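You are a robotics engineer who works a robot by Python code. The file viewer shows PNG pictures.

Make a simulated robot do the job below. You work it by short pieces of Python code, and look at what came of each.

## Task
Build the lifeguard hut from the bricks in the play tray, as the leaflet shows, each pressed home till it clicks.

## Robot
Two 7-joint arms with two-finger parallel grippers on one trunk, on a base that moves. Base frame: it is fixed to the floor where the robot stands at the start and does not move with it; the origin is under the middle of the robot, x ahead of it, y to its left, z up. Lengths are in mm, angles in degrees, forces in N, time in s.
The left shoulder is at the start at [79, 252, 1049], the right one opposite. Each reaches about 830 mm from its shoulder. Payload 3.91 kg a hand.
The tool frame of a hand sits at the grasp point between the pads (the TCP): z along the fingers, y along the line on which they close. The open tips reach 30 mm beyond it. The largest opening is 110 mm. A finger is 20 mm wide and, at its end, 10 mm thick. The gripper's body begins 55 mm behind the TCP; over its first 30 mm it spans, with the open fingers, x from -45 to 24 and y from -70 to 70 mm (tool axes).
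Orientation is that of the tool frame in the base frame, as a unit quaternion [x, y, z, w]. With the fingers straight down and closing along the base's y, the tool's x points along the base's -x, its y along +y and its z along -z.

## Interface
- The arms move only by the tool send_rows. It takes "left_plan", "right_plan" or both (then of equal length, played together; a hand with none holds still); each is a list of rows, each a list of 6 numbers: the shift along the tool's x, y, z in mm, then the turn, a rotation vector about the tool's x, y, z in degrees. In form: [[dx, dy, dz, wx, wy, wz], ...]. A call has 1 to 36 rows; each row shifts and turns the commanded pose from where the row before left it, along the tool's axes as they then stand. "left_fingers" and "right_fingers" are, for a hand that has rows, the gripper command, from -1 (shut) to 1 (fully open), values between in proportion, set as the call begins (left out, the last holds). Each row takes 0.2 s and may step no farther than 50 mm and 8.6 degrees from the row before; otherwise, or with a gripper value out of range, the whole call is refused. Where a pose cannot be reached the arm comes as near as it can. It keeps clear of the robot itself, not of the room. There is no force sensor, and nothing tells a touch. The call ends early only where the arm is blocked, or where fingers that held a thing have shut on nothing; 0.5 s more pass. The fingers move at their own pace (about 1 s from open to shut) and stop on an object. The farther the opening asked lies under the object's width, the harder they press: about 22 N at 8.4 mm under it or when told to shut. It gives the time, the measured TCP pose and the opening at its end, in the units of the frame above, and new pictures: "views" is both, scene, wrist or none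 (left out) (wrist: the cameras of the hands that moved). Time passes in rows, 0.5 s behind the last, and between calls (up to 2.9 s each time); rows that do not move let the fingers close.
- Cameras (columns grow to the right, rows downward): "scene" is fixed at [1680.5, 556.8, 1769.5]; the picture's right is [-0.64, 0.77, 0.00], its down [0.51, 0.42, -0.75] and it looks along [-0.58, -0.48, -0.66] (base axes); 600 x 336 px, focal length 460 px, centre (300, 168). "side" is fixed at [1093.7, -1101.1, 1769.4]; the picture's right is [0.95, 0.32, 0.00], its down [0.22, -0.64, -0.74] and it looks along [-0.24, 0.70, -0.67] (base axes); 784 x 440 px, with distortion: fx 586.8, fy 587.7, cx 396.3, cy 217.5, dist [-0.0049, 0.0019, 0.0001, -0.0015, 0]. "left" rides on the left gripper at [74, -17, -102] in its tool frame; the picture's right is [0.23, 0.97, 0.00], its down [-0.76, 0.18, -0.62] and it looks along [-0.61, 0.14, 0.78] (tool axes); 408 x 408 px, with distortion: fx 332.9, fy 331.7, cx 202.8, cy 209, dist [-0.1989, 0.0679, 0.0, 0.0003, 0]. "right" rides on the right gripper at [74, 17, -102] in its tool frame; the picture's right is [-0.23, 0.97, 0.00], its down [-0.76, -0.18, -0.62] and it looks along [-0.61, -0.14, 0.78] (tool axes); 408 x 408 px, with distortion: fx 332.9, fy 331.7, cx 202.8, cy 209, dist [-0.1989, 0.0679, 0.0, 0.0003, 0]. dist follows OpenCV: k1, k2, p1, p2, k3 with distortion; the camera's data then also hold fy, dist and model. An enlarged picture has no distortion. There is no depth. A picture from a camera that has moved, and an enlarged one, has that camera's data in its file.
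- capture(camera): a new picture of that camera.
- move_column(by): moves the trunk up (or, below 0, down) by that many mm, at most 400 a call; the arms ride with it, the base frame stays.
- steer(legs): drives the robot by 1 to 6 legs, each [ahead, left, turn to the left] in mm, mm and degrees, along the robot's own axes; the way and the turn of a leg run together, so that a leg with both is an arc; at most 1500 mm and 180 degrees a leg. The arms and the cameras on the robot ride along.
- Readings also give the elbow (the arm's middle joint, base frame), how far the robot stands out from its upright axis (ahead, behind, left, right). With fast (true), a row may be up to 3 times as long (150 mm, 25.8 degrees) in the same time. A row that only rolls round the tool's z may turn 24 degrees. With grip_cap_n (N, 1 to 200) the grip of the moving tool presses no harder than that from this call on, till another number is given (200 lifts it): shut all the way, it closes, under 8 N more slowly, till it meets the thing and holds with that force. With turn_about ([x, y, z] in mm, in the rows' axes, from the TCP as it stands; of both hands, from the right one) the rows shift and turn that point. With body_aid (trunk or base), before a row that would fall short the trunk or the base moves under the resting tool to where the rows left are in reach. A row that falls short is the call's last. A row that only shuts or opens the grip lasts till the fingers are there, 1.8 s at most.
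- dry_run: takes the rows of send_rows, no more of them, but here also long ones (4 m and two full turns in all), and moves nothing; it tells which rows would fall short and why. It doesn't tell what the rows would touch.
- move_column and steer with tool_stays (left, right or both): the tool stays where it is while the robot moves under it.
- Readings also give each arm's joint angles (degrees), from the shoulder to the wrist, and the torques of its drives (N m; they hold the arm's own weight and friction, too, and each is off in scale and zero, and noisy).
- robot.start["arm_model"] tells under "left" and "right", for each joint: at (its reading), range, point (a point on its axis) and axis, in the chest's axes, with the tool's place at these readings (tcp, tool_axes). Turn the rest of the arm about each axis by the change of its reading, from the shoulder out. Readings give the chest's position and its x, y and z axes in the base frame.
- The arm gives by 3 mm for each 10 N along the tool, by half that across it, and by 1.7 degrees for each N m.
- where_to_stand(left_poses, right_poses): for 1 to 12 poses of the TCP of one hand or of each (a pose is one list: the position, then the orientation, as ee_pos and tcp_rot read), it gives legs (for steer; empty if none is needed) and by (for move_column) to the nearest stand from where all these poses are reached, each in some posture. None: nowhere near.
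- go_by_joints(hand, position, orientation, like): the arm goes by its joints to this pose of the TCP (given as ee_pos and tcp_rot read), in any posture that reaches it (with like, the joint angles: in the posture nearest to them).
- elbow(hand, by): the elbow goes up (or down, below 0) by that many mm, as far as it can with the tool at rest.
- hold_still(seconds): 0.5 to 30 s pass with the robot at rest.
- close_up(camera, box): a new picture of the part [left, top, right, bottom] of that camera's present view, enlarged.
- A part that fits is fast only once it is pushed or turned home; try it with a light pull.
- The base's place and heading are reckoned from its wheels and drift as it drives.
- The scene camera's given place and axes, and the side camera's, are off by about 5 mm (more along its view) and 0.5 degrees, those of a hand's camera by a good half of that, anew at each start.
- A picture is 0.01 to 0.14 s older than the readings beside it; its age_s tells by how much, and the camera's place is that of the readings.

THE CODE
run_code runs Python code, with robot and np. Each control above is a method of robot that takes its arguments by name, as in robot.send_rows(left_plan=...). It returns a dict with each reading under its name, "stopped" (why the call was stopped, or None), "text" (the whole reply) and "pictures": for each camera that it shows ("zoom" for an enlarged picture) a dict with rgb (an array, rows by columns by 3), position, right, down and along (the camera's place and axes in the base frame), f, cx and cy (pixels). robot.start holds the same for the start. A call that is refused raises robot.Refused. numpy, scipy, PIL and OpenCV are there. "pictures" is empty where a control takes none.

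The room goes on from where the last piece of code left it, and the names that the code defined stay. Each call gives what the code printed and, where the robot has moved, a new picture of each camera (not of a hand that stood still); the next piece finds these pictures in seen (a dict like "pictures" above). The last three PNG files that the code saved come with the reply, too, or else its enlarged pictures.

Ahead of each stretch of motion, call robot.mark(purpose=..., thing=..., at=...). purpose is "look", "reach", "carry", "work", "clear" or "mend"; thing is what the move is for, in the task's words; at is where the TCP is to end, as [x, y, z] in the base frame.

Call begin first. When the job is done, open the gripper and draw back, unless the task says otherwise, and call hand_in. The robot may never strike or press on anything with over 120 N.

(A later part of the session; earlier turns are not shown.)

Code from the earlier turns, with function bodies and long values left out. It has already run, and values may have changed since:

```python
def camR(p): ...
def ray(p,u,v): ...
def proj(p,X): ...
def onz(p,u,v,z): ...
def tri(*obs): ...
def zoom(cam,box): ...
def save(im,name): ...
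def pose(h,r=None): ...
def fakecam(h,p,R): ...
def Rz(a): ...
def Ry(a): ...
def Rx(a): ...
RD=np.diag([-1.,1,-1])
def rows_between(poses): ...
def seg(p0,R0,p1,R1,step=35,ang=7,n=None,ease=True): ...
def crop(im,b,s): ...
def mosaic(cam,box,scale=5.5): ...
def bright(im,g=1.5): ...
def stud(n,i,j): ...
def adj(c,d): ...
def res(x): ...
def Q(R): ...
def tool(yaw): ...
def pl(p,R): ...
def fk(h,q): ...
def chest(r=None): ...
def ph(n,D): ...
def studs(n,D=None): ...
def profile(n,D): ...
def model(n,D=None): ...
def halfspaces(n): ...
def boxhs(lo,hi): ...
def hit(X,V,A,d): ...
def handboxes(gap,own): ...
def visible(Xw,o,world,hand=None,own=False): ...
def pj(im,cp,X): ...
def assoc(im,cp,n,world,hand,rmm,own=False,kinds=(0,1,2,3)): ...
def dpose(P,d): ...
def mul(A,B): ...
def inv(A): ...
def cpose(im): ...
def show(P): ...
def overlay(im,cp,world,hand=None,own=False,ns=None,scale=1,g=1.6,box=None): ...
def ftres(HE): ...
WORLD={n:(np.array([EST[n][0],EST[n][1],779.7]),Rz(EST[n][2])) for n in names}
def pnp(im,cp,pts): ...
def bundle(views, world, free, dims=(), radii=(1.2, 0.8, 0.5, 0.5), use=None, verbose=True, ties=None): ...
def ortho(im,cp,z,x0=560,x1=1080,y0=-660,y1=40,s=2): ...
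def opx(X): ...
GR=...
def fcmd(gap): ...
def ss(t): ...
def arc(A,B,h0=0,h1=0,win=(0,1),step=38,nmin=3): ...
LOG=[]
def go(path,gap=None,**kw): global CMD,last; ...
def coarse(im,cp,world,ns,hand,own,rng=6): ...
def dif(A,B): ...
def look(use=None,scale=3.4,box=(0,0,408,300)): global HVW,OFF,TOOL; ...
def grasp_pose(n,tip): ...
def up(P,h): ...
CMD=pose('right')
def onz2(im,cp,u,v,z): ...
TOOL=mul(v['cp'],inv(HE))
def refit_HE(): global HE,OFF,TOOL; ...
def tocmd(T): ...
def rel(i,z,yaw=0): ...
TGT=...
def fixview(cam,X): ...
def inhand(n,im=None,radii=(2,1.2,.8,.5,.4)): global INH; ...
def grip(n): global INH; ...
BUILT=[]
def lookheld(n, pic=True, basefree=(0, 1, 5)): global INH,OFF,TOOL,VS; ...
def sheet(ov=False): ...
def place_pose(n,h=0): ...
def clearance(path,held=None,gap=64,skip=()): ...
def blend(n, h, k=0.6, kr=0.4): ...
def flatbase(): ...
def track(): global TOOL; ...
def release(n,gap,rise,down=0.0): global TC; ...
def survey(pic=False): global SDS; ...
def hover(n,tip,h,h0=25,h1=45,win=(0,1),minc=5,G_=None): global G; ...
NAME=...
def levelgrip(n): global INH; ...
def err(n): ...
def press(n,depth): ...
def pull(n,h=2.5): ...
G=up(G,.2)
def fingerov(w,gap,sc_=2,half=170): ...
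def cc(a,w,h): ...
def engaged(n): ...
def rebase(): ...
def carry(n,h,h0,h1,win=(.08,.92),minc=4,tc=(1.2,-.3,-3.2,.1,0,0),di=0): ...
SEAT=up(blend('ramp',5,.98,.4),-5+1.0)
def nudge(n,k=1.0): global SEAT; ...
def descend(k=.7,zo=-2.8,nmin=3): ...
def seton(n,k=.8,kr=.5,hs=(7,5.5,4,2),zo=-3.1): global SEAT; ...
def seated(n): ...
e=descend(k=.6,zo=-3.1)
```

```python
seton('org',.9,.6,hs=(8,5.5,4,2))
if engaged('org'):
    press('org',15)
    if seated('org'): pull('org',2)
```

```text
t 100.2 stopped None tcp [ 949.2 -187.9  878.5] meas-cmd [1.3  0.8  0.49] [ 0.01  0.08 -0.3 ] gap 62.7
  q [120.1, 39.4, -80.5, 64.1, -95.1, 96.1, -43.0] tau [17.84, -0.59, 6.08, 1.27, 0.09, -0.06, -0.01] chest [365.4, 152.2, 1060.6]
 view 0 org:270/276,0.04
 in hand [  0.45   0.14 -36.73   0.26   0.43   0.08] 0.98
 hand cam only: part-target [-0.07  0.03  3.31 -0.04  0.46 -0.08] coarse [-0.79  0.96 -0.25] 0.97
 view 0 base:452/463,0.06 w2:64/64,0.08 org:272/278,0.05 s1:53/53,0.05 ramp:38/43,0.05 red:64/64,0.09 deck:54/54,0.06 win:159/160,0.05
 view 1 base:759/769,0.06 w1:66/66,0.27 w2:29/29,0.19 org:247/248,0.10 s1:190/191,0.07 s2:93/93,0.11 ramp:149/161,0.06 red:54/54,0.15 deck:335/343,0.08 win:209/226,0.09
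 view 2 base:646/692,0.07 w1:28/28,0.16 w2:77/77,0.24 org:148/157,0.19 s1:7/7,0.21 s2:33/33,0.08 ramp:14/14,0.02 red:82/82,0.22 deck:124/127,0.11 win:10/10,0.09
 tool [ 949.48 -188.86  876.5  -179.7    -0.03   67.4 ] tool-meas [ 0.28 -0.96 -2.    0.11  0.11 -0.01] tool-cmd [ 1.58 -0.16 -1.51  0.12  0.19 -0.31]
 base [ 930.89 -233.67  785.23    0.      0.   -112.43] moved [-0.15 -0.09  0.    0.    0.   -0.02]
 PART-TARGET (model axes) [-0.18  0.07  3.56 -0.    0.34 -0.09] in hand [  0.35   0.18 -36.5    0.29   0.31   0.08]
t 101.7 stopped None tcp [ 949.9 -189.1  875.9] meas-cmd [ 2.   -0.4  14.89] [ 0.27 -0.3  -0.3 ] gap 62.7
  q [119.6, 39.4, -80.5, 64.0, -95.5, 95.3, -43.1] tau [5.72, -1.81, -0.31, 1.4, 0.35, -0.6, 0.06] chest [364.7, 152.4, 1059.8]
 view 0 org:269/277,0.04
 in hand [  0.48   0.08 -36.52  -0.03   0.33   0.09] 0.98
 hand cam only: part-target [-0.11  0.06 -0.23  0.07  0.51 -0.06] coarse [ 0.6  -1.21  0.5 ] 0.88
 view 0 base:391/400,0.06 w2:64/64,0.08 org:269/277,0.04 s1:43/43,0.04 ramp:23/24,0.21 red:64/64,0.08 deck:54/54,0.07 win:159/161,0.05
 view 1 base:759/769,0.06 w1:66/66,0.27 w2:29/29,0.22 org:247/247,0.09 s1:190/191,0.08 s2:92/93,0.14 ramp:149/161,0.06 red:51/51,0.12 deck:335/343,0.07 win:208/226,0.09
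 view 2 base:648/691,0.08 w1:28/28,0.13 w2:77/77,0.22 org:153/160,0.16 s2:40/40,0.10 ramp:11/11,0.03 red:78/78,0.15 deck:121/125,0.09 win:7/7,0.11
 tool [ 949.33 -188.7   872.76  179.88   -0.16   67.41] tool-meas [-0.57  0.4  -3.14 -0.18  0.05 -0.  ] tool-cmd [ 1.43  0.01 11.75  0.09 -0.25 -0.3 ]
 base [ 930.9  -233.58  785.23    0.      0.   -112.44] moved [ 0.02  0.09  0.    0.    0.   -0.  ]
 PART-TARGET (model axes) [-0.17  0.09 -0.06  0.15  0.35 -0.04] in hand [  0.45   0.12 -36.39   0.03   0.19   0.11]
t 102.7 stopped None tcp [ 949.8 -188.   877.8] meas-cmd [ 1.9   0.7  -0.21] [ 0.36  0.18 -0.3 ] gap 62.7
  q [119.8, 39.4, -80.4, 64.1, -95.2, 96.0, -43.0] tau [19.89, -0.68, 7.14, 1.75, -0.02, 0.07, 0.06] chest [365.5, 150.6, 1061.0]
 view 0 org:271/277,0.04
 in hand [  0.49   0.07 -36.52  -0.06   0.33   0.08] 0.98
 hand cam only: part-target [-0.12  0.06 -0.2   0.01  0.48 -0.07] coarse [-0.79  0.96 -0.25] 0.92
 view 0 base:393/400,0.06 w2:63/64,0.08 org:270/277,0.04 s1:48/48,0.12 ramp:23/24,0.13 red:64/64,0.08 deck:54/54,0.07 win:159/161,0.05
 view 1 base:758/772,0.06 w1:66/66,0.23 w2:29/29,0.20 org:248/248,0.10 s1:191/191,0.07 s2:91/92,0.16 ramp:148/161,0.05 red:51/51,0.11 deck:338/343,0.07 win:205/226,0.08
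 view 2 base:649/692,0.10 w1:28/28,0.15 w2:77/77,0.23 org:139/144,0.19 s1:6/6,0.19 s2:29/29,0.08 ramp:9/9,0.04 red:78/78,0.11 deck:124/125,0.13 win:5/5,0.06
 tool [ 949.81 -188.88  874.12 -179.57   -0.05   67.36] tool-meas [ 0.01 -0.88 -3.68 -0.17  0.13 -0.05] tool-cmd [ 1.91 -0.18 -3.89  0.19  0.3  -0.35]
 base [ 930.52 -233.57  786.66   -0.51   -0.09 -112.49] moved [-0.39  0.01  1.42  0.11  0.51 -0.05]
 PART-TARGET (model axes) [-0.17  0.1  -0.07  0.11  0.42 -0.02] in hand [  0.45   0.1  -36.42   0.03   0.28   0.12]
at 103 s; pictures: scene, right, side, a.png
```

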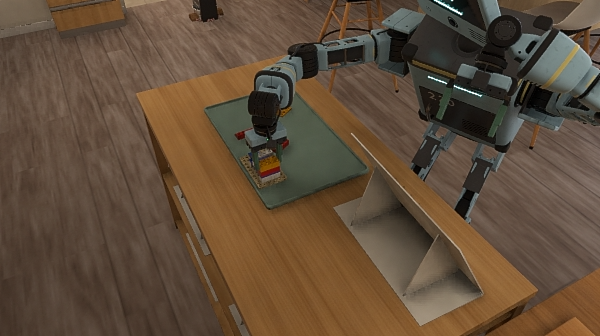

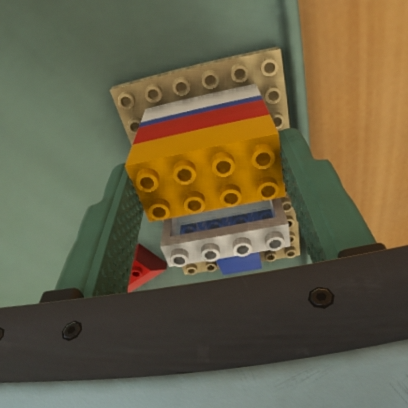

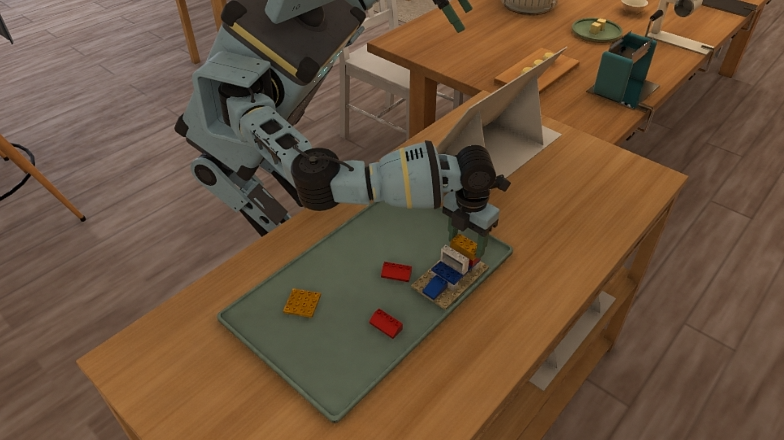

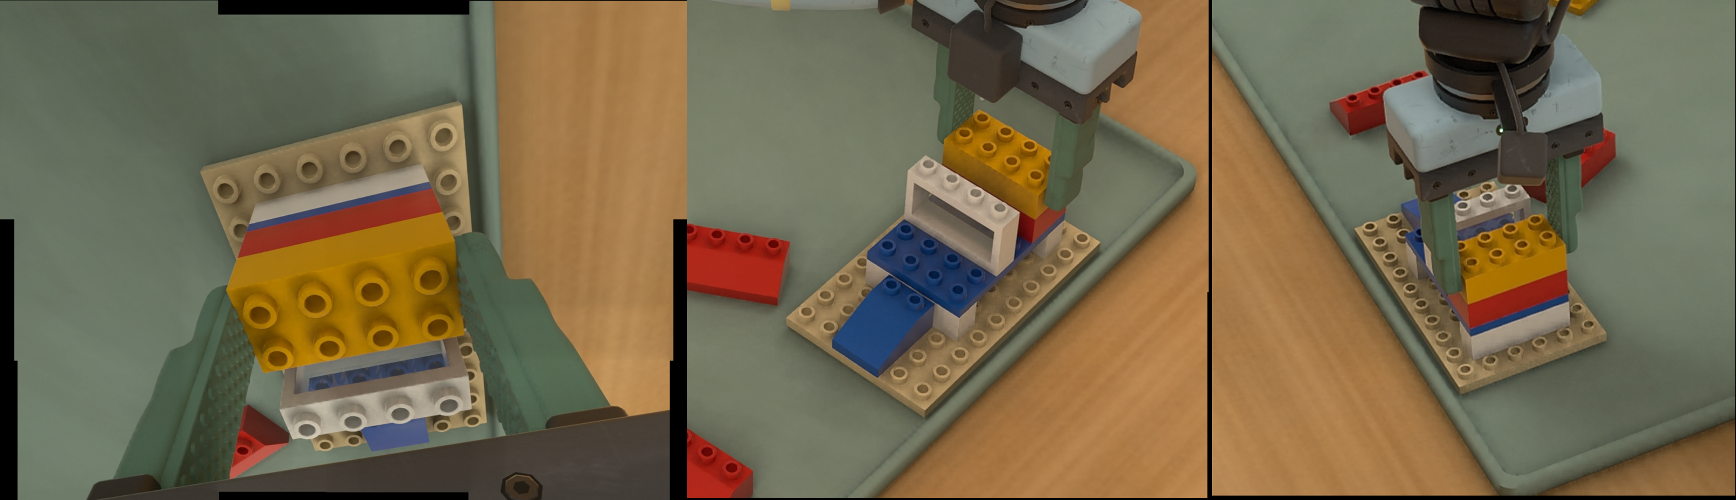

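```python
GR['opl']=(0,-2.6,80)
release('org',80,28,down=0); rebase()
hover('opl',1.2,19,h0=25,h1=70)
```

```text
t 103.1 stopped None tcp [ 948.4 -188.   876.3] meas-cmd [0.5  0.7  0.29] [ 0.2   0.21 -0.3 ] gap 62.7
  q [119.7, 39.4, -80.4, 64.2, -95.3, 95.8, -43.0] tau [18.59, -0.53, 6.97, 1.44, -0.07, -0.08, -0.01] chest [365.5, 150.6, 1061.1]
t 104.8 stopped None tcp [ 950.  -188.2  905. ] meas-cmd [2.1  0.5  0.99] [ 0.27  0.11 -0.3 ] gap 79.7
  q [122.3, 39.0, -79.6, 63.5, -94.6, 98.7, -43.2] tau [19.45, 0.22, 6.8, 1.71, 0.07, 0.05, 0.08] chest [365.5, 150.6, 1061.1]
 base [ 931.07 -233.46  785.23    0.      0.   -112.64] moved [ 0.55  0.11  0.    0.    0.   -0.15]
 clearance org:13.9 org:15.3 org:16.5 org:18.1 org:19.8 win:20.9 win:21.1 win:30.2 win:52.7 ramp:66.1 s1:67.2 s2:64.3 opl:56.1 opl:48 opl:39.5 opl:31 opl:23.1 opl:17 opl:12.2
t 109.1 stopped None tcp [ 650.7 -403.4  839.1] meas-cmd [1.63 0.48 0.57] [ 0.13  0.06 -0.07] gap 79.7
  q [111.8, 102.2, -84.0, 113.0, -89.9, 84.2, -86.8] tau [4.0, 3.24, 7.66, 0.66, 0.04, -0.05, 0.12] chest [365.7, 151.9, 1059.1]
 view 0 opl:505/505,0.04
 coarse [-0.43 -0.27  0.25] 1.0 tool [ 651.04 -403.34  836.92  179.7     0.03   97.81] tool-meas [ 0.34  0.06 -2.18  0.08 -0.05  0.11] tool-cmd [ 1.97  0.54 -1.62  0.21  0.    0.03] mount [  73.88   17.71 -103.35  -38.51    0.01  103.11]
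 tool-grasp [ 0.06  0.72 20.48  0.01 -0.3   0.38]
at 109 s; pictures: scene, right, side, a.png
```

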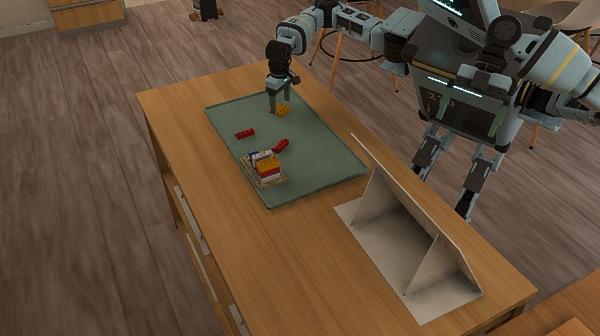

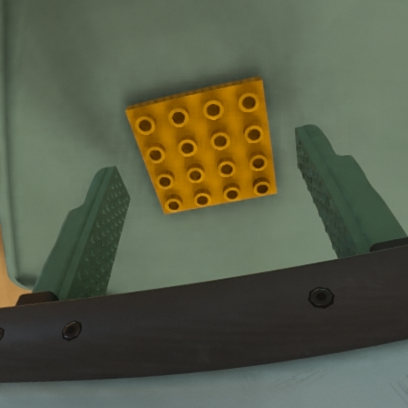

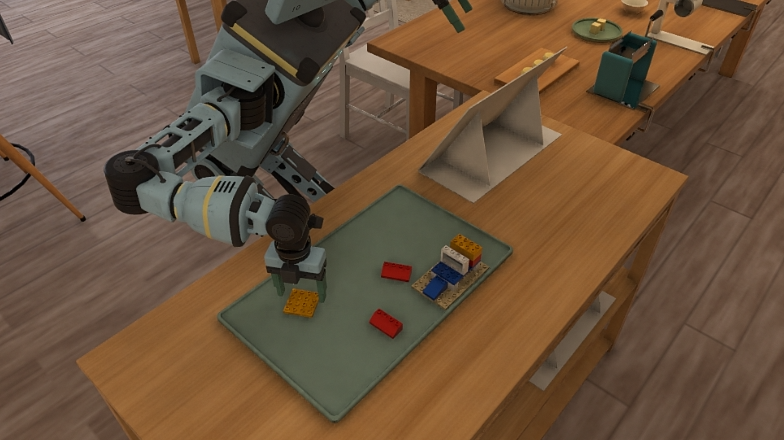

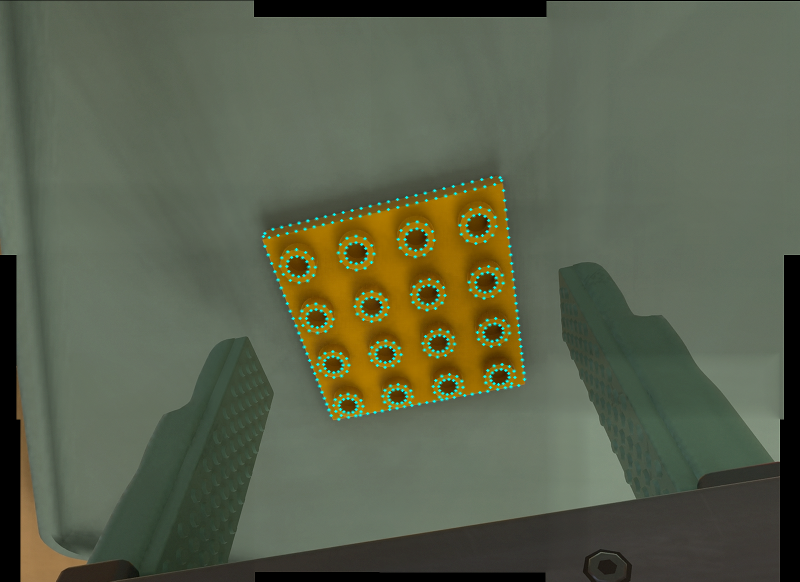

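```python
e=descend(k=.3,zo=-2.1); assert np.linalg.norm(e[:2])<2 and -.9<e[2]<.9
levelgrip('opl')
carry('opl',10,90,45,tc=(1.8,0,-3.1,.05,0.1,-.2))
```

```text
t 110.2 stopped None tcp [ 648.9 -403.6  818.1] meas-cmd [-0.15  0.5  -0.43] [ 0.13 -0.06  0.08] gap 79.7
  q [109.9, 102.0, -86.0, 112.9, -91.1, 80.4, -86.6] tau [4.13, 2.98, 7.19, 1.25, -0.03, -0.08, 0.08] chest [365.6, 151.9, 1059.1]
 view 0 opl:502/502,0.04
 coarse [ 0. -0.  0.] 1.0 tool [ 649.53 -403.36  816.23  179.72    0.08   97.74] tool-meas [ 0.63  0.24 -1.87  0.02 -0.05  0.04] tool-cmd [ 0.48  0.74 -2.3   0.16 -0.11  0.12] mount [  72.88   18.38 -103.35  -38.58   -0.09  103.01]
 tool-grasp [-1.45  0.7  -0.2  -0.04 -0.29  0.32]
t 111.1 stopped None tcp [ 648.9 -403.5  818. ] meas-cmd [-0.15  0.6  -0.53] [ 0.13 -0.06  0.08] gap 62.6
  q [109.8, 102.0, -86.0, 112.9, -91.1, 80.4, -86.6] tau [4.38, 3.56, 7.73, 1.09, -0.02, 0.05, 0.04] chest [365.6, 151.9, 1059.1]
 view 0 opl:482/482,0.04
 in hand [  3.75   0.07 -30.74  -0.29   0.16   0.2 ] 1.0
 held part [ 650.26 -407.09  785.5    -0.01    0.08  -82.06]
 clearance s2:105.8 s2:104 s2:100.4 s2:92 s2:82.5 s2:74.2 s1:62.6 s1:60.9 s1:62.8 win:57.4 win:32.1 win:25.6 win:25.1 org:22.7 org:19.2 org:15 org:10.6 org:6.5
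t 115.0 stopped None tcp [ 945.3 -199.6  899.6] meas-cmd [ 2.45  0.74 -0.13] [-0.27  0.27  0.05] gap 62.6
  q [121.7, 41.0, -79.8, 65.5, -95.3, 98.2, -43.3] tau [19.09, -0.31, 6.68, 1.63, -0.03, -0.05, 0.08] chest [365.9, 150.7, 1060.9]
 view 0 opl:479/482,0.05
 in hand [  3.86   0.08 -30.86  -0.25  -0.02   0.22] 0.98
 hand cam only: part-target [ 0.13  0.44 10.36  0.14 -0.45  0.29] coarse [ 0.55  0.75 -0.75] 0.86
 view 0 base:402/416,0.07 w2:64/64,0.06 org:66/66,0.10 s1:30/30,0.04 ramp:31/31,0.05 red:64/64,0.07 opl:477/481,0.05 deck:54/54,0.06
 view 1 base:762/769,0.06 w1:66/66,0.27 w2:29/29,0.17 org:29/29,0.13 s1:185/187,0.08 s2:70/70,0.08 ramp:150/161,0.07 red:48/48,0.07 opl:390/390,0.08 deck:336/343,0.07 win:142/143,0.13
 view 2 base:641/693,0.08 w1:28/28,0.16 w2:76/77,0.24 org:142/145,0.25 s1:38/39,0.08 s2:40/40,0.07 ramp:20/20,0.04 red:95/95,0.14 opl:292/298,0.14 deck:142/145,0.10 win:22/22,0.10
 tool [ 945.04 -200.41  896.98  179.62    0.39   67.43] tool-meas [-0.26 -0.81 -2.62  0.   -0.13  0.02] tool-cmd [ 2.19 -0.07 -2.75 -0.27  0.13  0.07]
 base [ 931.05 -233.51  785.23    0.      0.   -112.64] moved [-0.02 -0.05  0.    0.    0.    0.  ]
 PART-TARGET (model axes) [-0.03  0.5  10.73  0.21 -0.27  0.31] in hand [  3.7    0.12 -30.64  -0.16   0.12   0.24]
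at 115 s; pictures: scene, right, side, a.png
```

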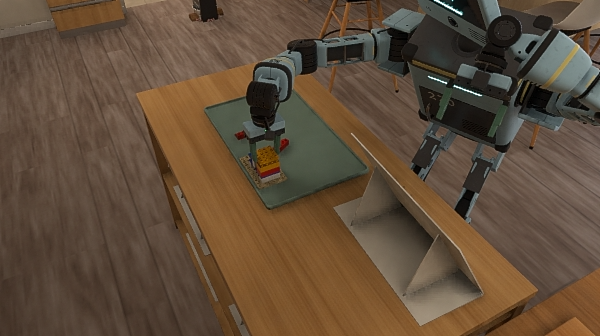

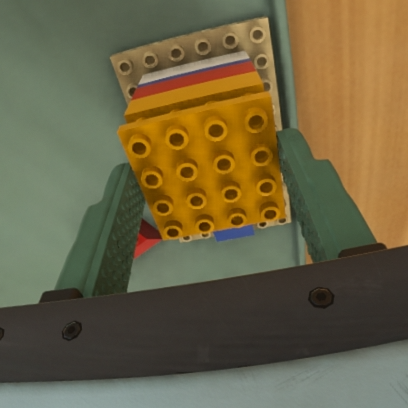

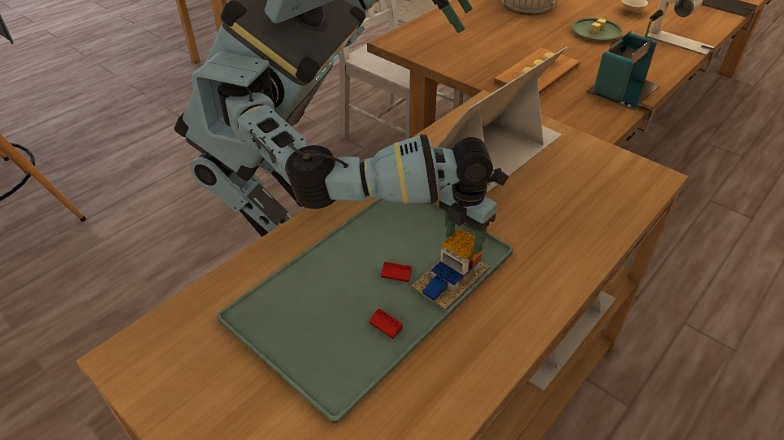

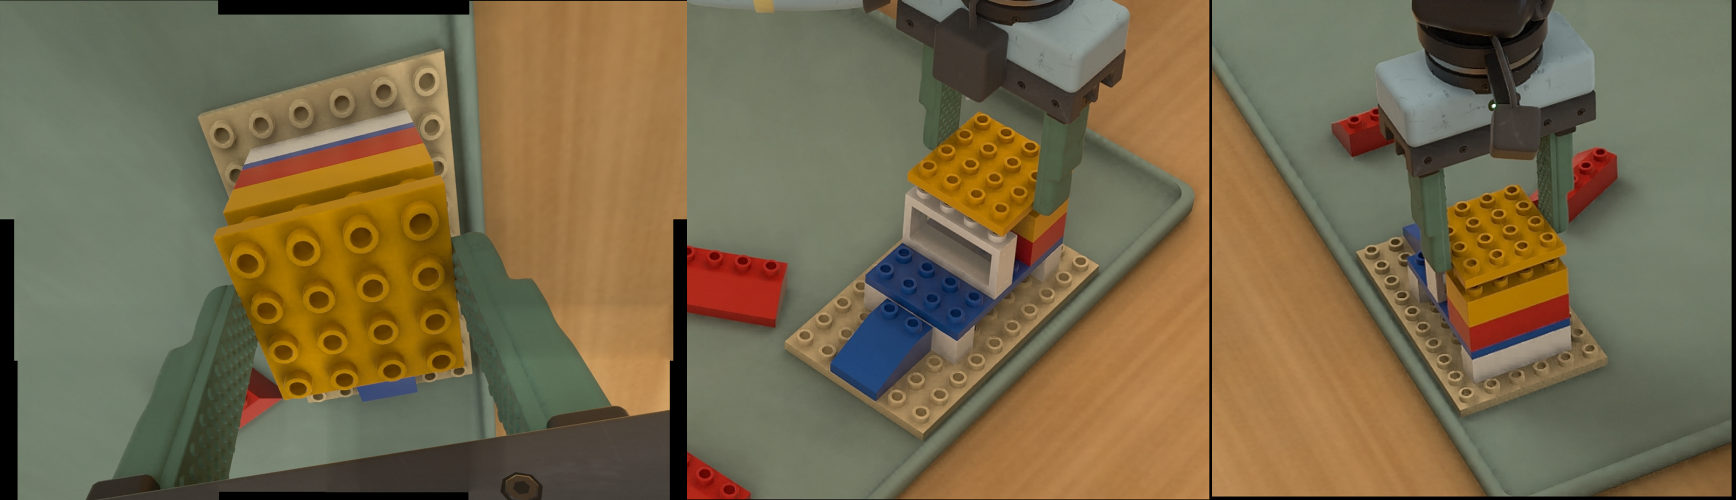

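```python
seton('opl',.3,.4)
if engaged('opl'): press('opl',20)
```

```text
t 116.2 stopped None tcp [ 944.6 -200.4  893.6] meas-cmd [ 1.86 -0.04  2.24] [-0.18  0.1  -0.08] gap 62.6
  q [121.0, 41.2, -79.8, 65.7, -95.3, 97.3, -43.0] tau [17.31, 0.18, 6.01, 1.39, 0.12, -0.06, -0.05] chest [365.7, 150.8, 1060.9]
 view 0 opl:480/482,0.05
 in hand [  3.83   0.1  -30.83  -0.18  -0.03   0.26] 0.99
 hand cam only: part-target [ 0.03  0.02  3.35  0.2  -0.13 -0.02] coarse [-0.24 -0.99  0.75] 0.98
 view 0 base:433/451,0.07 w2:64/64,0.06 org:64/64,0.08 s1:35/35,0.04 ramp:40/40,0.04 red:64/64,0.07 opl:477/481,0.04 deck:54/54,0.06
 view 1 base:758/769,0.07 w1:64/66,0.27 w2:28/29,0.18 org:13/13,0.15 s1:187/187,0.09 s2:78/78,0.08 ramp:150/161,0.06 red:38/38,0.06 opl:382/384,0.09 deck:335/343,0.08 win:108/109,0.12
 view 2 base:646/693,0.09 w1:28/28,0.16 w2:77/77,0.23 org:88/88,0.25 s1:35/36,0.09 s2:34/34,0.07 ramp:15/15,0.04 red:95/95,0.16 opl:286/295,0.16 deck:143/145,0.13 win:18/18,0.12
 tool [ 944.84 -200.16  889.92  179.63    0.07   67.11] tool-meas [ 0.24  0.24 -3.68  0.08 -0.12 -0.04] tool-cmd [ 2.11  0.2  -1.43 -0.1  -0.02 -0.13]
 base [ 931.3  -233.35  785.23    0.      0.   -112.6 ] moved [0.25 0.16 0.   0.   0.   0.04]
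 PART-TARGET (model axes) [-0.1   0.06  3.64  0.21  0.02 -0.04] in hand [  3.71   0.13 -30.65  -0.16   0.09   0.25]
t 118.2 stopped None tcp [ 942.8 -199.3  889.5] meas-cmd [ 0.06  1.06 20.14] [ 0.07 -0.69  0.02] gap 63.1
  q [120.2, 41.5, -79.5, 66.0, -95.8, 96.1, -43.1] tau [0.29, -1.74, -3.29, 1.36, 0.71, -0.05, 0.05] chest [364.2, 152.1, 1061.3]
 view 0 opl:475/482,0.04
 in hand [  4.     0.09 -29.72  -0.84  -1.4    0.22] 0.95
 hand cam only: part-target [ 0.1  -0.01  0.15  0.17 -1.02 -0.03] coarse [-1.42  1.43 -0.29] 0.96
 view 0 base:444/460,0.07 w2:64/64,0.07 org:64/64,0.14 s1:36/36,0.04 ramp:48/55,0.03 red:64/64,0.08 opl:475/482,0.04 deck:54/54,0.05
 view 1 base:758/769,0.07 w1:66/66,0.24 w2:28/29,0.17 org:9/9,0.13 s1:187/187,0.08 s2:78/79,0.07 ramp:150/161,0.07 red:35/35,0.04 opl:365/368,0.09 deck:337/343,0.07 win:107/107,0.12
 view 2 base:652/694,0.08 w1:28/28,0.14 w2:77/77,0.23 org:79/83,0.38 s1:24/25,0.10 s2:35/35,0.11 ramp:17/17,0.04 red:95/95,0.11 opl:289/303,0.13 deck:140/142,0.11 win:14/14,0.13
 tool [ 944.46 -200.16  885.67  178.99   -0.42   67.17] tool-meas [ 1.66 -0.86 -3.83  0.03 -0.1  -0.09] tool-cmd [ 1.73  0.2  16.31  0.1  -0.8  -0.07]
 base [ 931.29 -233.34  785.23    0.      0.   -112.59] moved [-0.    0.01  0.    0.    0.    0.  ]
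 PART-TARGET (model axes) [-0.05  0.02  0.5   0.16 -0.84 -0.05] in hand [  3.86   0.11 -29.51  -0.84  -1.25   0.21]
at 118 s; pictures: scene, right, side, a.png
```

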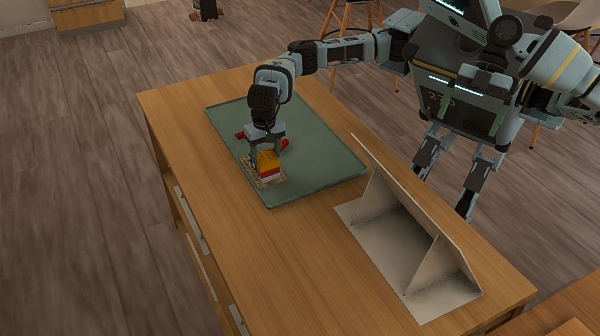

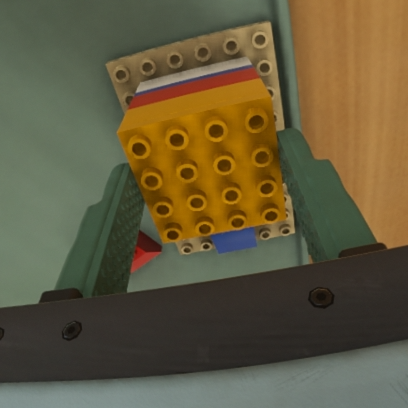

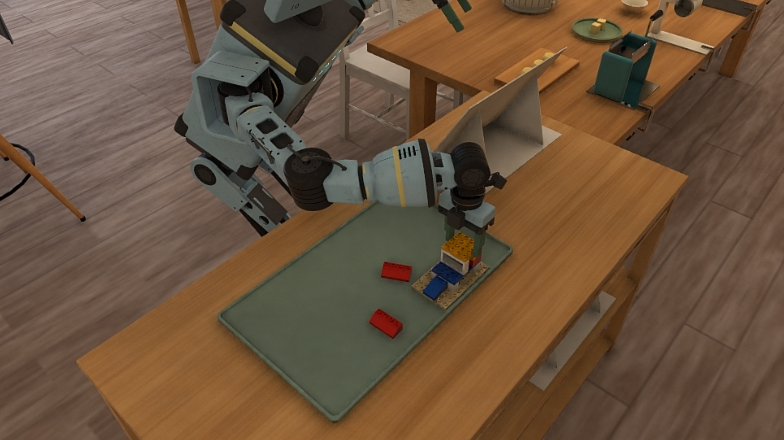

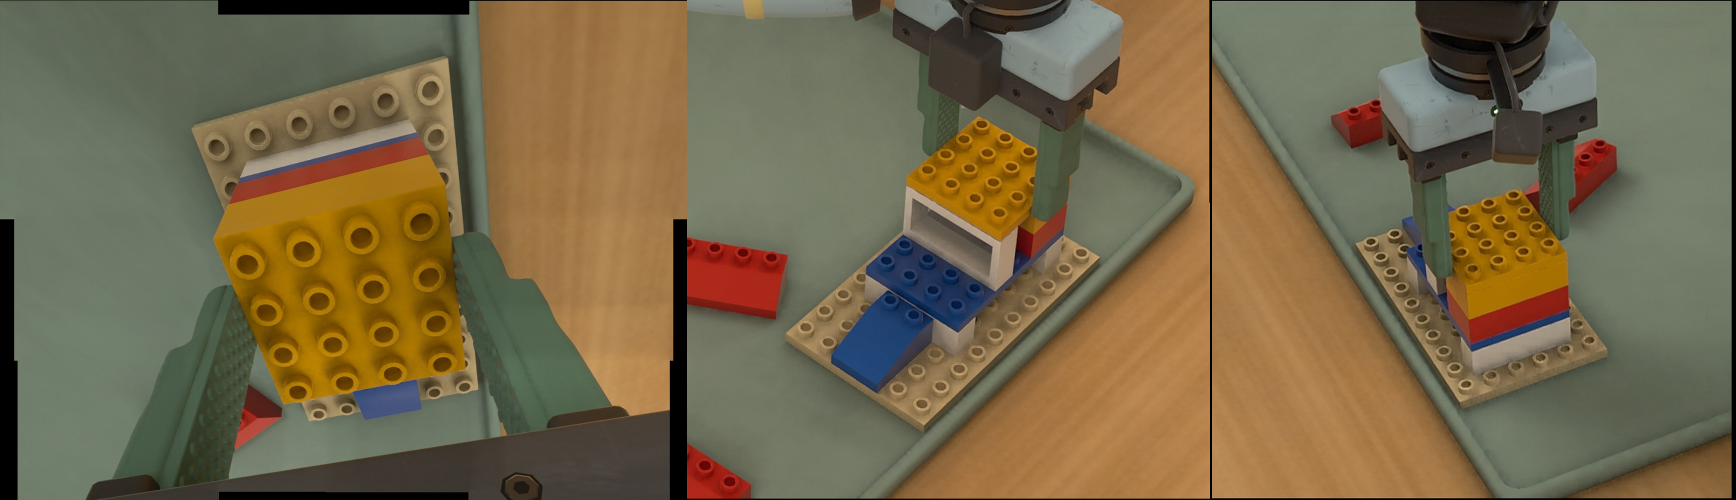

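```python
go([up(SEAT,h) for h in(-13,-6,-1)])
S0=CMD; ex=WORLD['base'][1][:,0]
S1=(S0[0]+ex*24+[0,0,2.4],S0[1])
robot.mark(purpose='work',thing=NAME['opl'],at=(S1[0]+[1.8,0,-3.1]).tolist())
go([S0,S0]+seg(*S0,*S1,n=3),gap=74)
TOOL=dpose(CMD,np.array([2,0,-3,0,0,0])); rebase()
ties={b:('base',TGT[b]) for b in BUILT}
WORLD['opl']=mul(mul(WORLD['base'],TGT['opl']),(np.array([0,0,.5]),Ry(-.84)))
v=look()
ctr=WORLD['base'][0]+[0,0,45]; VS=[v,fixview('side',ctr),fixview('scene',ctr)]
bundle(VS,WORLD,{'base':(0,1,5),'opl':range(6)},radii=(.8,.6,.4),ties=ties); print(err('opl'))
print('plate in hand',show(mul((np.zeros(3),RD),mul(inv(TOOL),WORLD['opl'])))); sheet()
```

```text
t 119.2 stopped None tcp [ 945.5 -201.1  888.1] meas-cmd [ 2.76 -0.74 -0.26] [ 0.42 -0.18  0.08] gap 63.1
  q [120.4, 41.5, -79.5, 65.9, -95.4, 96.7, -43.3] tau [18.54, -0.3, 6.15, 1.18, -0.15, 0.31, 0.07] chest [365.9, 151.4, 1060.1]
t 120.9 stopped None tcp [ 934.9 -222.3  890.7] meas-cmd [ 1.38  0.22 -0.06] [ 0.01  0.23 -0.08] gap 74.3
  q [120.5, 44.4, -79.3, 67.4, -95.3, 97.5, -44.6] tau [18.61, 0.65, 7.06, 1.69, 0.07, 0.06, 0.05] chest [365.9, 151.3, 1060.2]
 base [ 931.34 -234.62  785.23    0.      0.   -112.73] moved [ 0.05 -1.28  0.    0.    0.   -0.14]
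 view 0 base:503/512,0.06 w2:64/64,0.03 org:64/64,0.09 s1:28/28,0.05 ramp:90/105,0.06 red:64/64,0.08 opl:500/508,0.05 deck:54/54,0.05
 coarse [ 1.21  0.28 -0.74] 0.96 tool [ 935.6  -222.67  888.34  179.78    0.13   67.24] tool-meas [ 0.7  -0.37 -2.36 -0.11 -0.09  0.08] tool-cmd [ 2.08 -0.15 -2.42 -0.11  0.14 -0.  ] mount [  74.21   18.45 -103.25  -38.68    0.09  103.  ]
 view 0 base:504/513,0.06 w2:64/64,0.04 org:64/64,0.08 s1:30/30,0.07 ramp:90/105,0.05 red:64/64,0.08 opl:502/508,0.05 deck:54/54,0.05
 view 1 base:757/769,0.06 w1:66/66,0.28 w2:29/29,0.18 org:12/12,0.14 s1:186/187,0.08 s2:77/78,0.08 ramp:150/161,0.07 red:30/30,0.07 opl:245/246,0.10 deck:337/343,0.08 win:96/96,0.13
 view 2 base:613/674,0.09 w1:28/28,0.17 w2:76/77,0.21 org:87/95,0.26 s1:129/131,0.09 s2:24/24,0.09 ramp:10/10,0.04 red:95/95,0.14 opl:485/506,0.12 deck:128/128,0.09 win:29/29,0.08
[ 0.01  0.08  0.58  0.11 -0.82 -0.05]
plate in hand [-19.36   0.66 -32.09  -0.11  -0.68  -0.03]
at 121 s; pictures: scene, right, side, a.png
```

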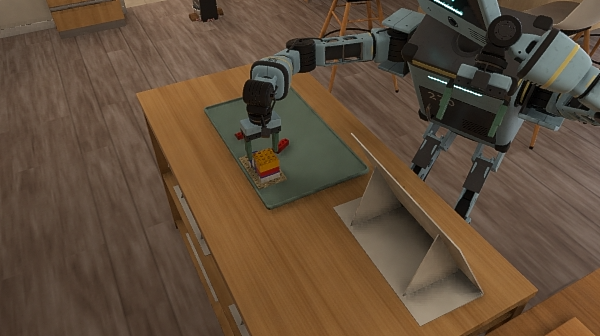

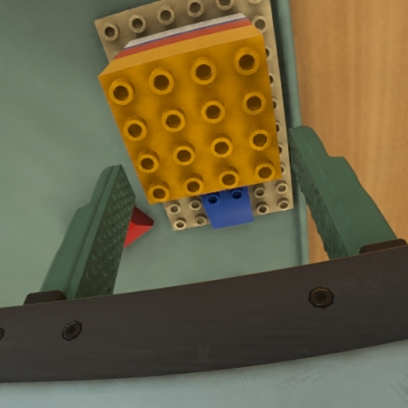

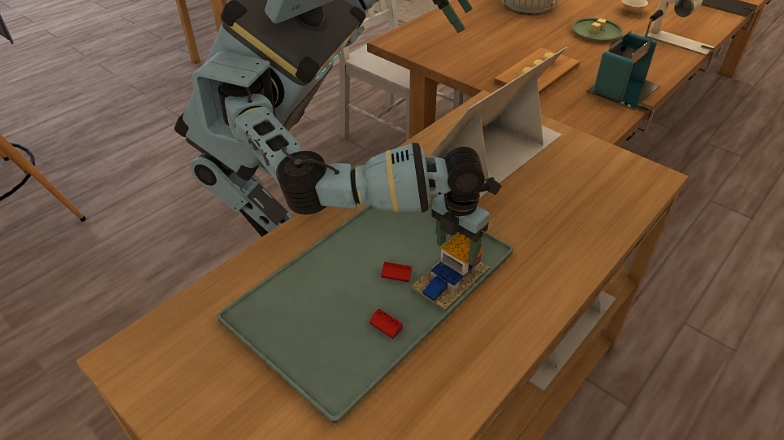

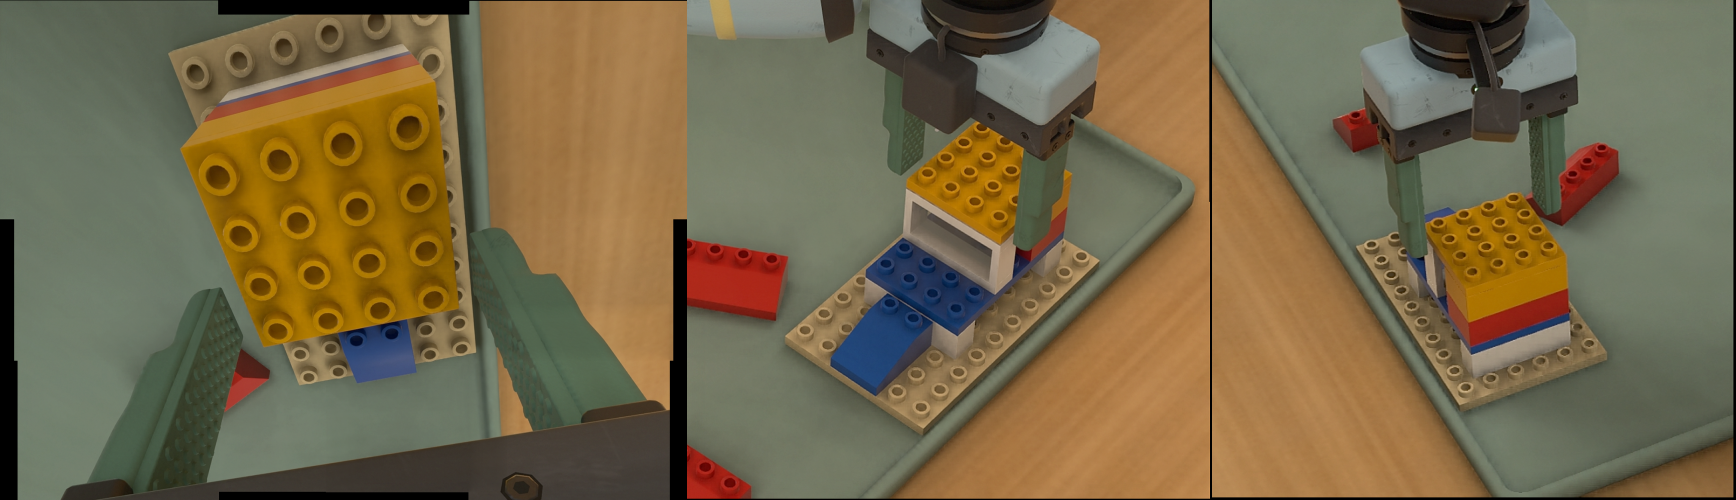

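```python
grip('opl'); SEAT=up(CMD,-.5)
press('opl',14)
if seated('opl'): pull('opl',2.3)
```

```text
t 121.9 stopped None tcp [ 934.6 -222.5  891. ] meas-cmd [1.08 0.02 0.24] [-0.06  0.32 -0.08] gap 62.8
  q [120.5, 44.5, -79.3, 67.5, -95.3, 97.5, -44.6] tau [18.37, 0.11, 6.93, 1.84, -0.01, -0.01, 0.08] chest [365.8, 151.3, 1060.2]
 view 0 opl:408/413,0.05
 in hand [-19.82   0.1  -32.77  -0.02  -0.82  -0.03] 0.95
t 123.3 stopped None tcp [ 934.7 -221.6  891. ] meas-cmd [ 1.18  0.92 14.74] [-0.02 -0.34  0.02] gap 63.0
  q [120.1, 44.5, -79.1, 67.5, -95.6, 96.9, -44.7] tau [5.41, -1.74, -0.8, 1.68, 0.41, -0.61, 0.12] chest [363.8, 152.9, 1060.9]
 view 0 opl:485/490,0.04
 in hand [-19.89   0.1  -32.29  -0.28  -0.24   0.02] 0.99
 hand cam only: part-target [ 0.08  0.05 -0.11  0.34 -0.08 -0.05] coarse [ 0.7   0.27 -0.49] 0.85
 view 0 base:456/462,0.06 w2:64/64,0.04 org:64/64,0.07 s1:14/14,0.07 ramp:90/106,0.03 red:64/64,0.08 opl:485/490,0.05 deck:82/82,0.06
 view 1 base:756/768,0.06 w1:64/66,0.25 w2:29/29,0.21 org:19/19,0.15 s1:186/188,0.07 s2:81/82,0.11 ramp:148/161,0.06 red:36/36,0.05 opl:224/225,0.09 deck:333/343,0.07 win:94/94,0.14
 view 2 base:667/702,0.09 w1:28/28,0.20 w2:76/77,0.23 org:92/95,0.28 s1:145/147,0.10 s2:29/29,0.10 ramp:10/10,0.08 red:95/95,0.12 opl:461/483,0.13 deck:135/135,0.10 win:28/28,0.13
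 tool [ 934.81 -223.13  887.85  179.39   -0.17   67.18] tool-meas [ 0.11 -1.53 -3.15  0.05  0.   -0.07] tool-cmd [ 1.3  -0.6  11.59  0.03 -0.34 -0.06]
 base [ 930.57 -234.3   785.23    0.      0.   -112.75] moved [-0.77  0.36  0.    0.    0.   -0.01]
 PART-TARGET (model axes) [-0.02  0.08  0.17  0.32  0.09 -0.06] in hand [-19.97   0.12 -32.1   -0.3   -0.09   0.01]
t 124.3 stopped None tcp [ 934.6 -221.   891.7] meas-cmd [ 1.08  1.52 -0.86] [-0.15  0.26  0.01] gap 63.0
  q [120.4, 44.5, -79.1, 67.7, -95.4, 97.8, -44.4] tau [19.32, -0.46, 7.25, 1.84, 0.04, 0.03, 0.04] chest [365.6, 152.3, 1061.7]
 view 0 opl:484/490,0.05
 in hand [-19.88   0.07 -32.2   -0.37  -0.17   0.04] 0.98
 base moved in side view [-1.11  0.76  1.18] 0.8471605
 hand cam only: part-target [ 0.07  0.03 -0.11  0.33 -0.11 -0.04] coarse [ 0.19  0.25 -0.25] 0.93
 view 0 base:455/461,0.06 w2:64/64,0.04 org:62/64,0.07 s1:14/14,0.09 ramp:90/106,0.04 red:64/64,0.06 opl:485/490,0.05 deck:81/81,0.06
 view 1 base:758/773,0.07 w1:66/66,0.23 w2:27/29,0.16 org:18/19,0.17 s1:188/191,0.08 s2:82/83,0.12 ramp:149/161,0.08 red:36/36,0.04 opl:223/226,0.11 deck:334/343,0.08 win:93/94,0.13
 view 2 base:660/698,0.13 w1:28/28,0.23 w2:77/77,0.27 org:89/95,0.23 s1:145/146,0.10 s2:29/29,0.08 ramp:10/10,0.09 red:95/95,0.18 opl:456/479,0.14 deck:135/135,0.21 win:28/28,0.20
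 tool [ 934.6  -222.53  889.24  179.87    0.16   67.27] tool-meas [ 0.   -1.53 -2.46  0.06 -0.03  0.02] tool-cmd [ 1.09 -0.01 -3.32 -0.09  0.23  0.04]
 base [ 929.28 -233.8   786.73   -0.59   -0.25 -112.66] moved [-1.29  0.5   1.5  -0.01  0.64  0.1 ]
 PART-TARGET (model axes) [-0.04  0.03  0.21  0.4   0.12 -0.03] in hand [-19.99   0.09 -31.99  -0.32   0.03   0.04]
at 124 s; pictures: scene, right, side, a.png
```

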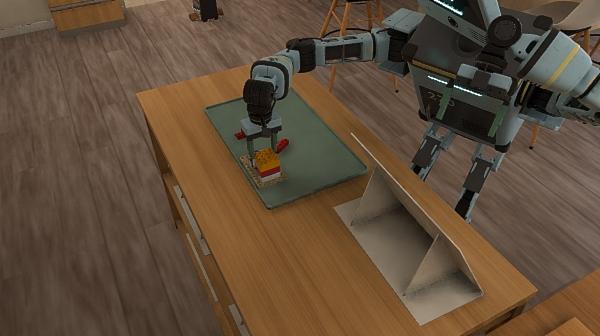

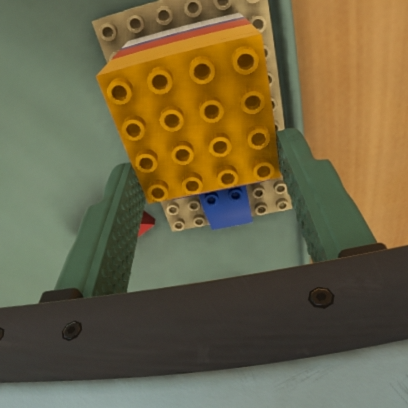

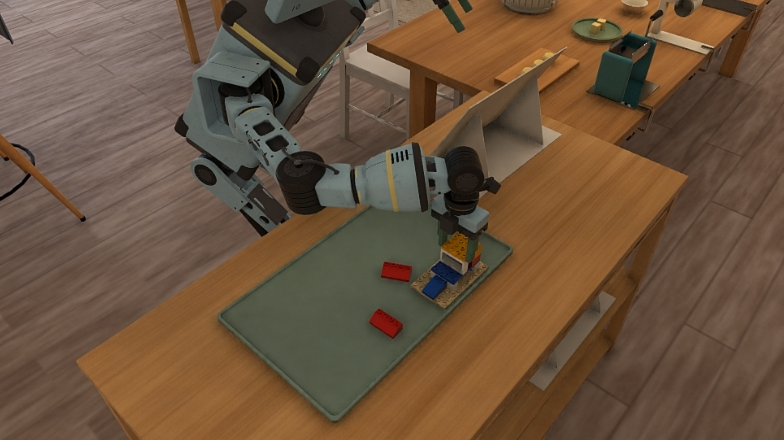

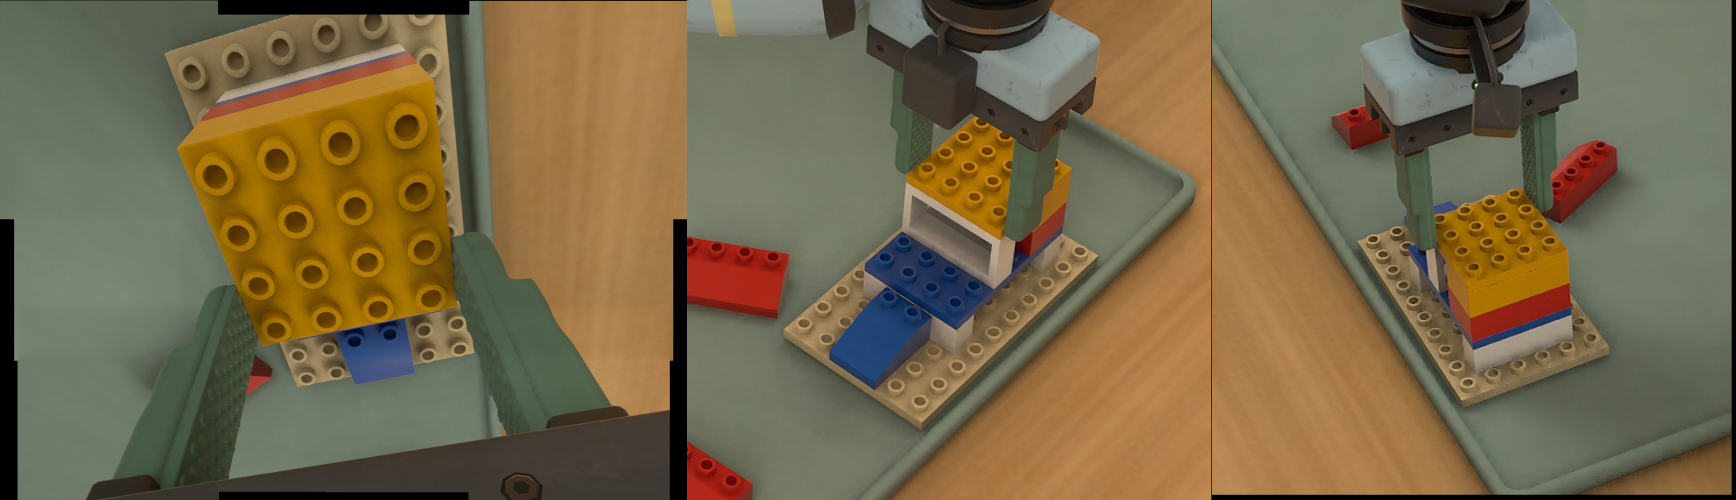

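```python
def wrench(r,r0):
    cp,cR=chest(r); p,R,pts,axs=fk('right',r['right_joint angles']); pts=pts@cR.T+cp; axs=axs@cR.T; tip=cp+cR@(p+R[:,2]*30)
    J=np.c_[np.cross(axs,(tip-pts)/1000),axs]; dt=np.array(r['right_joint torques'])-np.array(r0['right_joint torques']); W_=np.diag(1/np.array([.7,.7,.5,.4,.08,.08,.05]))
    w=np.linalg.lstsq(np.vstack([W_@J,np.diag([1/3,1/3,0,0,0,0])]),np.r_[W_@dt,np.zeros(6)],rcond=None)[0]
    off=np.array([-w[4],w[3],0])/w[2]*1000
    return w,WORLD['base'][1].T@off
for k,(c,r) in enumerate(LOG[:-1]):
    ov=r['right_ee_pos'][2]-c[0][2]
    if ov>5:
        k2=k+1
        while LOG[k2][1]['right_ee_pos'][2]-LOG[k2][0][0][2]>2: k2+=1
        print(r['clock'],round(ov,1),*wrench(r,LOG[k2][1]))
```

```text
27.9 6.4 [  1.9    1.01 -12.47  -0.05   0.2   -0.02] [-9.68 13.28  0.18]
44.1 10.7 [  2.69   1.86 -18.63  -0.04   0.12   0.02] [-4.69  5.12  0.07]
44.7 13.5 [  1.68   3.75 -23.32  -0.09  -0.05  -0.06] [-2.68 -3.63 -0.03]
61.3 12.1 [ -1.82   1.78 -22.29  -0.14  -0.75  -0.04] [  7.28 -33.3   -0.38]
75.0 13.8 [  3.36   3.3  -25.13  -0.12  -0.02  -0.01] [-4.03 -2.39 -0.01]
90.8 8.8 [ -0.65   1.03 -14.58  -0.07   0.2    0.01] [-9.85 10.95  0.16]
101.7 14.9 [  0.04   1.57 -26.56   0.27  -0.47   0.  ] [ 16.17 -12.27  -0.2 ]
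118.2 20.1 [ -1.84   2.81 -33.1    0.31  -0.52   0.03] [ 14.75 -10.95  -0.18]
123.3 14.7 [ -0.32   2.19 -27.17   0.1   -0.58  -0.08] [ 11.47 -18.39  -0.24]
at 124 s; pictures: none, as the robot has not moved
```

```python
TGT['s1']=rel(3.5,76.8); TGT['s2']=rel(1.5,76.8,180); NAME['s1']='first red roof brick'; NAME['s2']='second red roof brick'
GR['s1']=(0,-.5,75); GR['s2']=(0,-.5,78)
release('opl',75,20,down=-.2); rebase()
hover('s1',6.5,26,h0=12,h1=65,win=(.15,.95))
clearance([tocmd(G)],None,75)
```

```text
t 124.9 stopped None tcp [ 935.6 -222.5  890.6] meas-cmd [2.08 0.02 0.54] [ 0.1  -0.12  0.08] gap 63.0
  q [120.2, 44.6, -79.0, 67.7, -95.5, 97.3, -44.6] tau [17.69, 0.46, 6.43, 1.65, -0.09, 0.26, 0.02] chest [365.4, 152.3, 1061.8]
t 126.5 stopped None tcp [ 933.4 -223.2  908.9] meas-cmd [-0.12 -0.68 -1.16] [ 0.1  -0.12  0.08] gap 74.9
  q [122.0, 44.5, -78.5, 67.5, -95.1, 99.4, -44.7] tau [18.29, -0.47, 6.89, 1.55, 0.06, 0.05, 0.01] chest [365.4, 152.3, 1061.8]
 base [ 930.81 -233.89  785.23    0.      0.   -112.67] moved [ 1.52 -0.1   0.    0.    0.   -0.02]
 clearance opl:12.3 opl:14.3 opl:13.7 opl:12.9 opl:22.6 s1:26.5 s1:10.3
t 128.2 stopped None tcp [ 813.2 -263.5  849.7] meas-cmd [ 0.8  -0.31 -1.13] [ 0.17 -0.16 -0.28] gap 74.9
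  q [115.5, 68.1, -81.2, 99.5, -92.5, 91.8, -64.4] tau [12.38, 0.6, 8.0, 0.9, 0.11, 0.0, 0.01] chest [366.5, 150.9, 1057.6]
 view 0 base:252/254,0.04 w1:30/31,0.11 s1:236/236,0.04 ramp:54/63,0.05 deck:71/71,0.03
 coarse [-1.68 -0.41  0.48] 0.92 tool [ 814.49 -263.61  848.84  179.73   -0.24   95.75] tool-meas [ 1.29 -0.11 -0.86  0.01  0.15  0.07] tool-cmd [ 2.09 -0.42 -1.99  0.18 -0.01 -0.2 ] mount [  74.23   18.35 -103.88  -38.76   -0.14  103.03]
 tool-grasp [ 1.   -0.41 27.11  0.27 -0.24 -0.24]
 clearance base:2.5
at 128 s; pictures: scene, right, side, a.png
```

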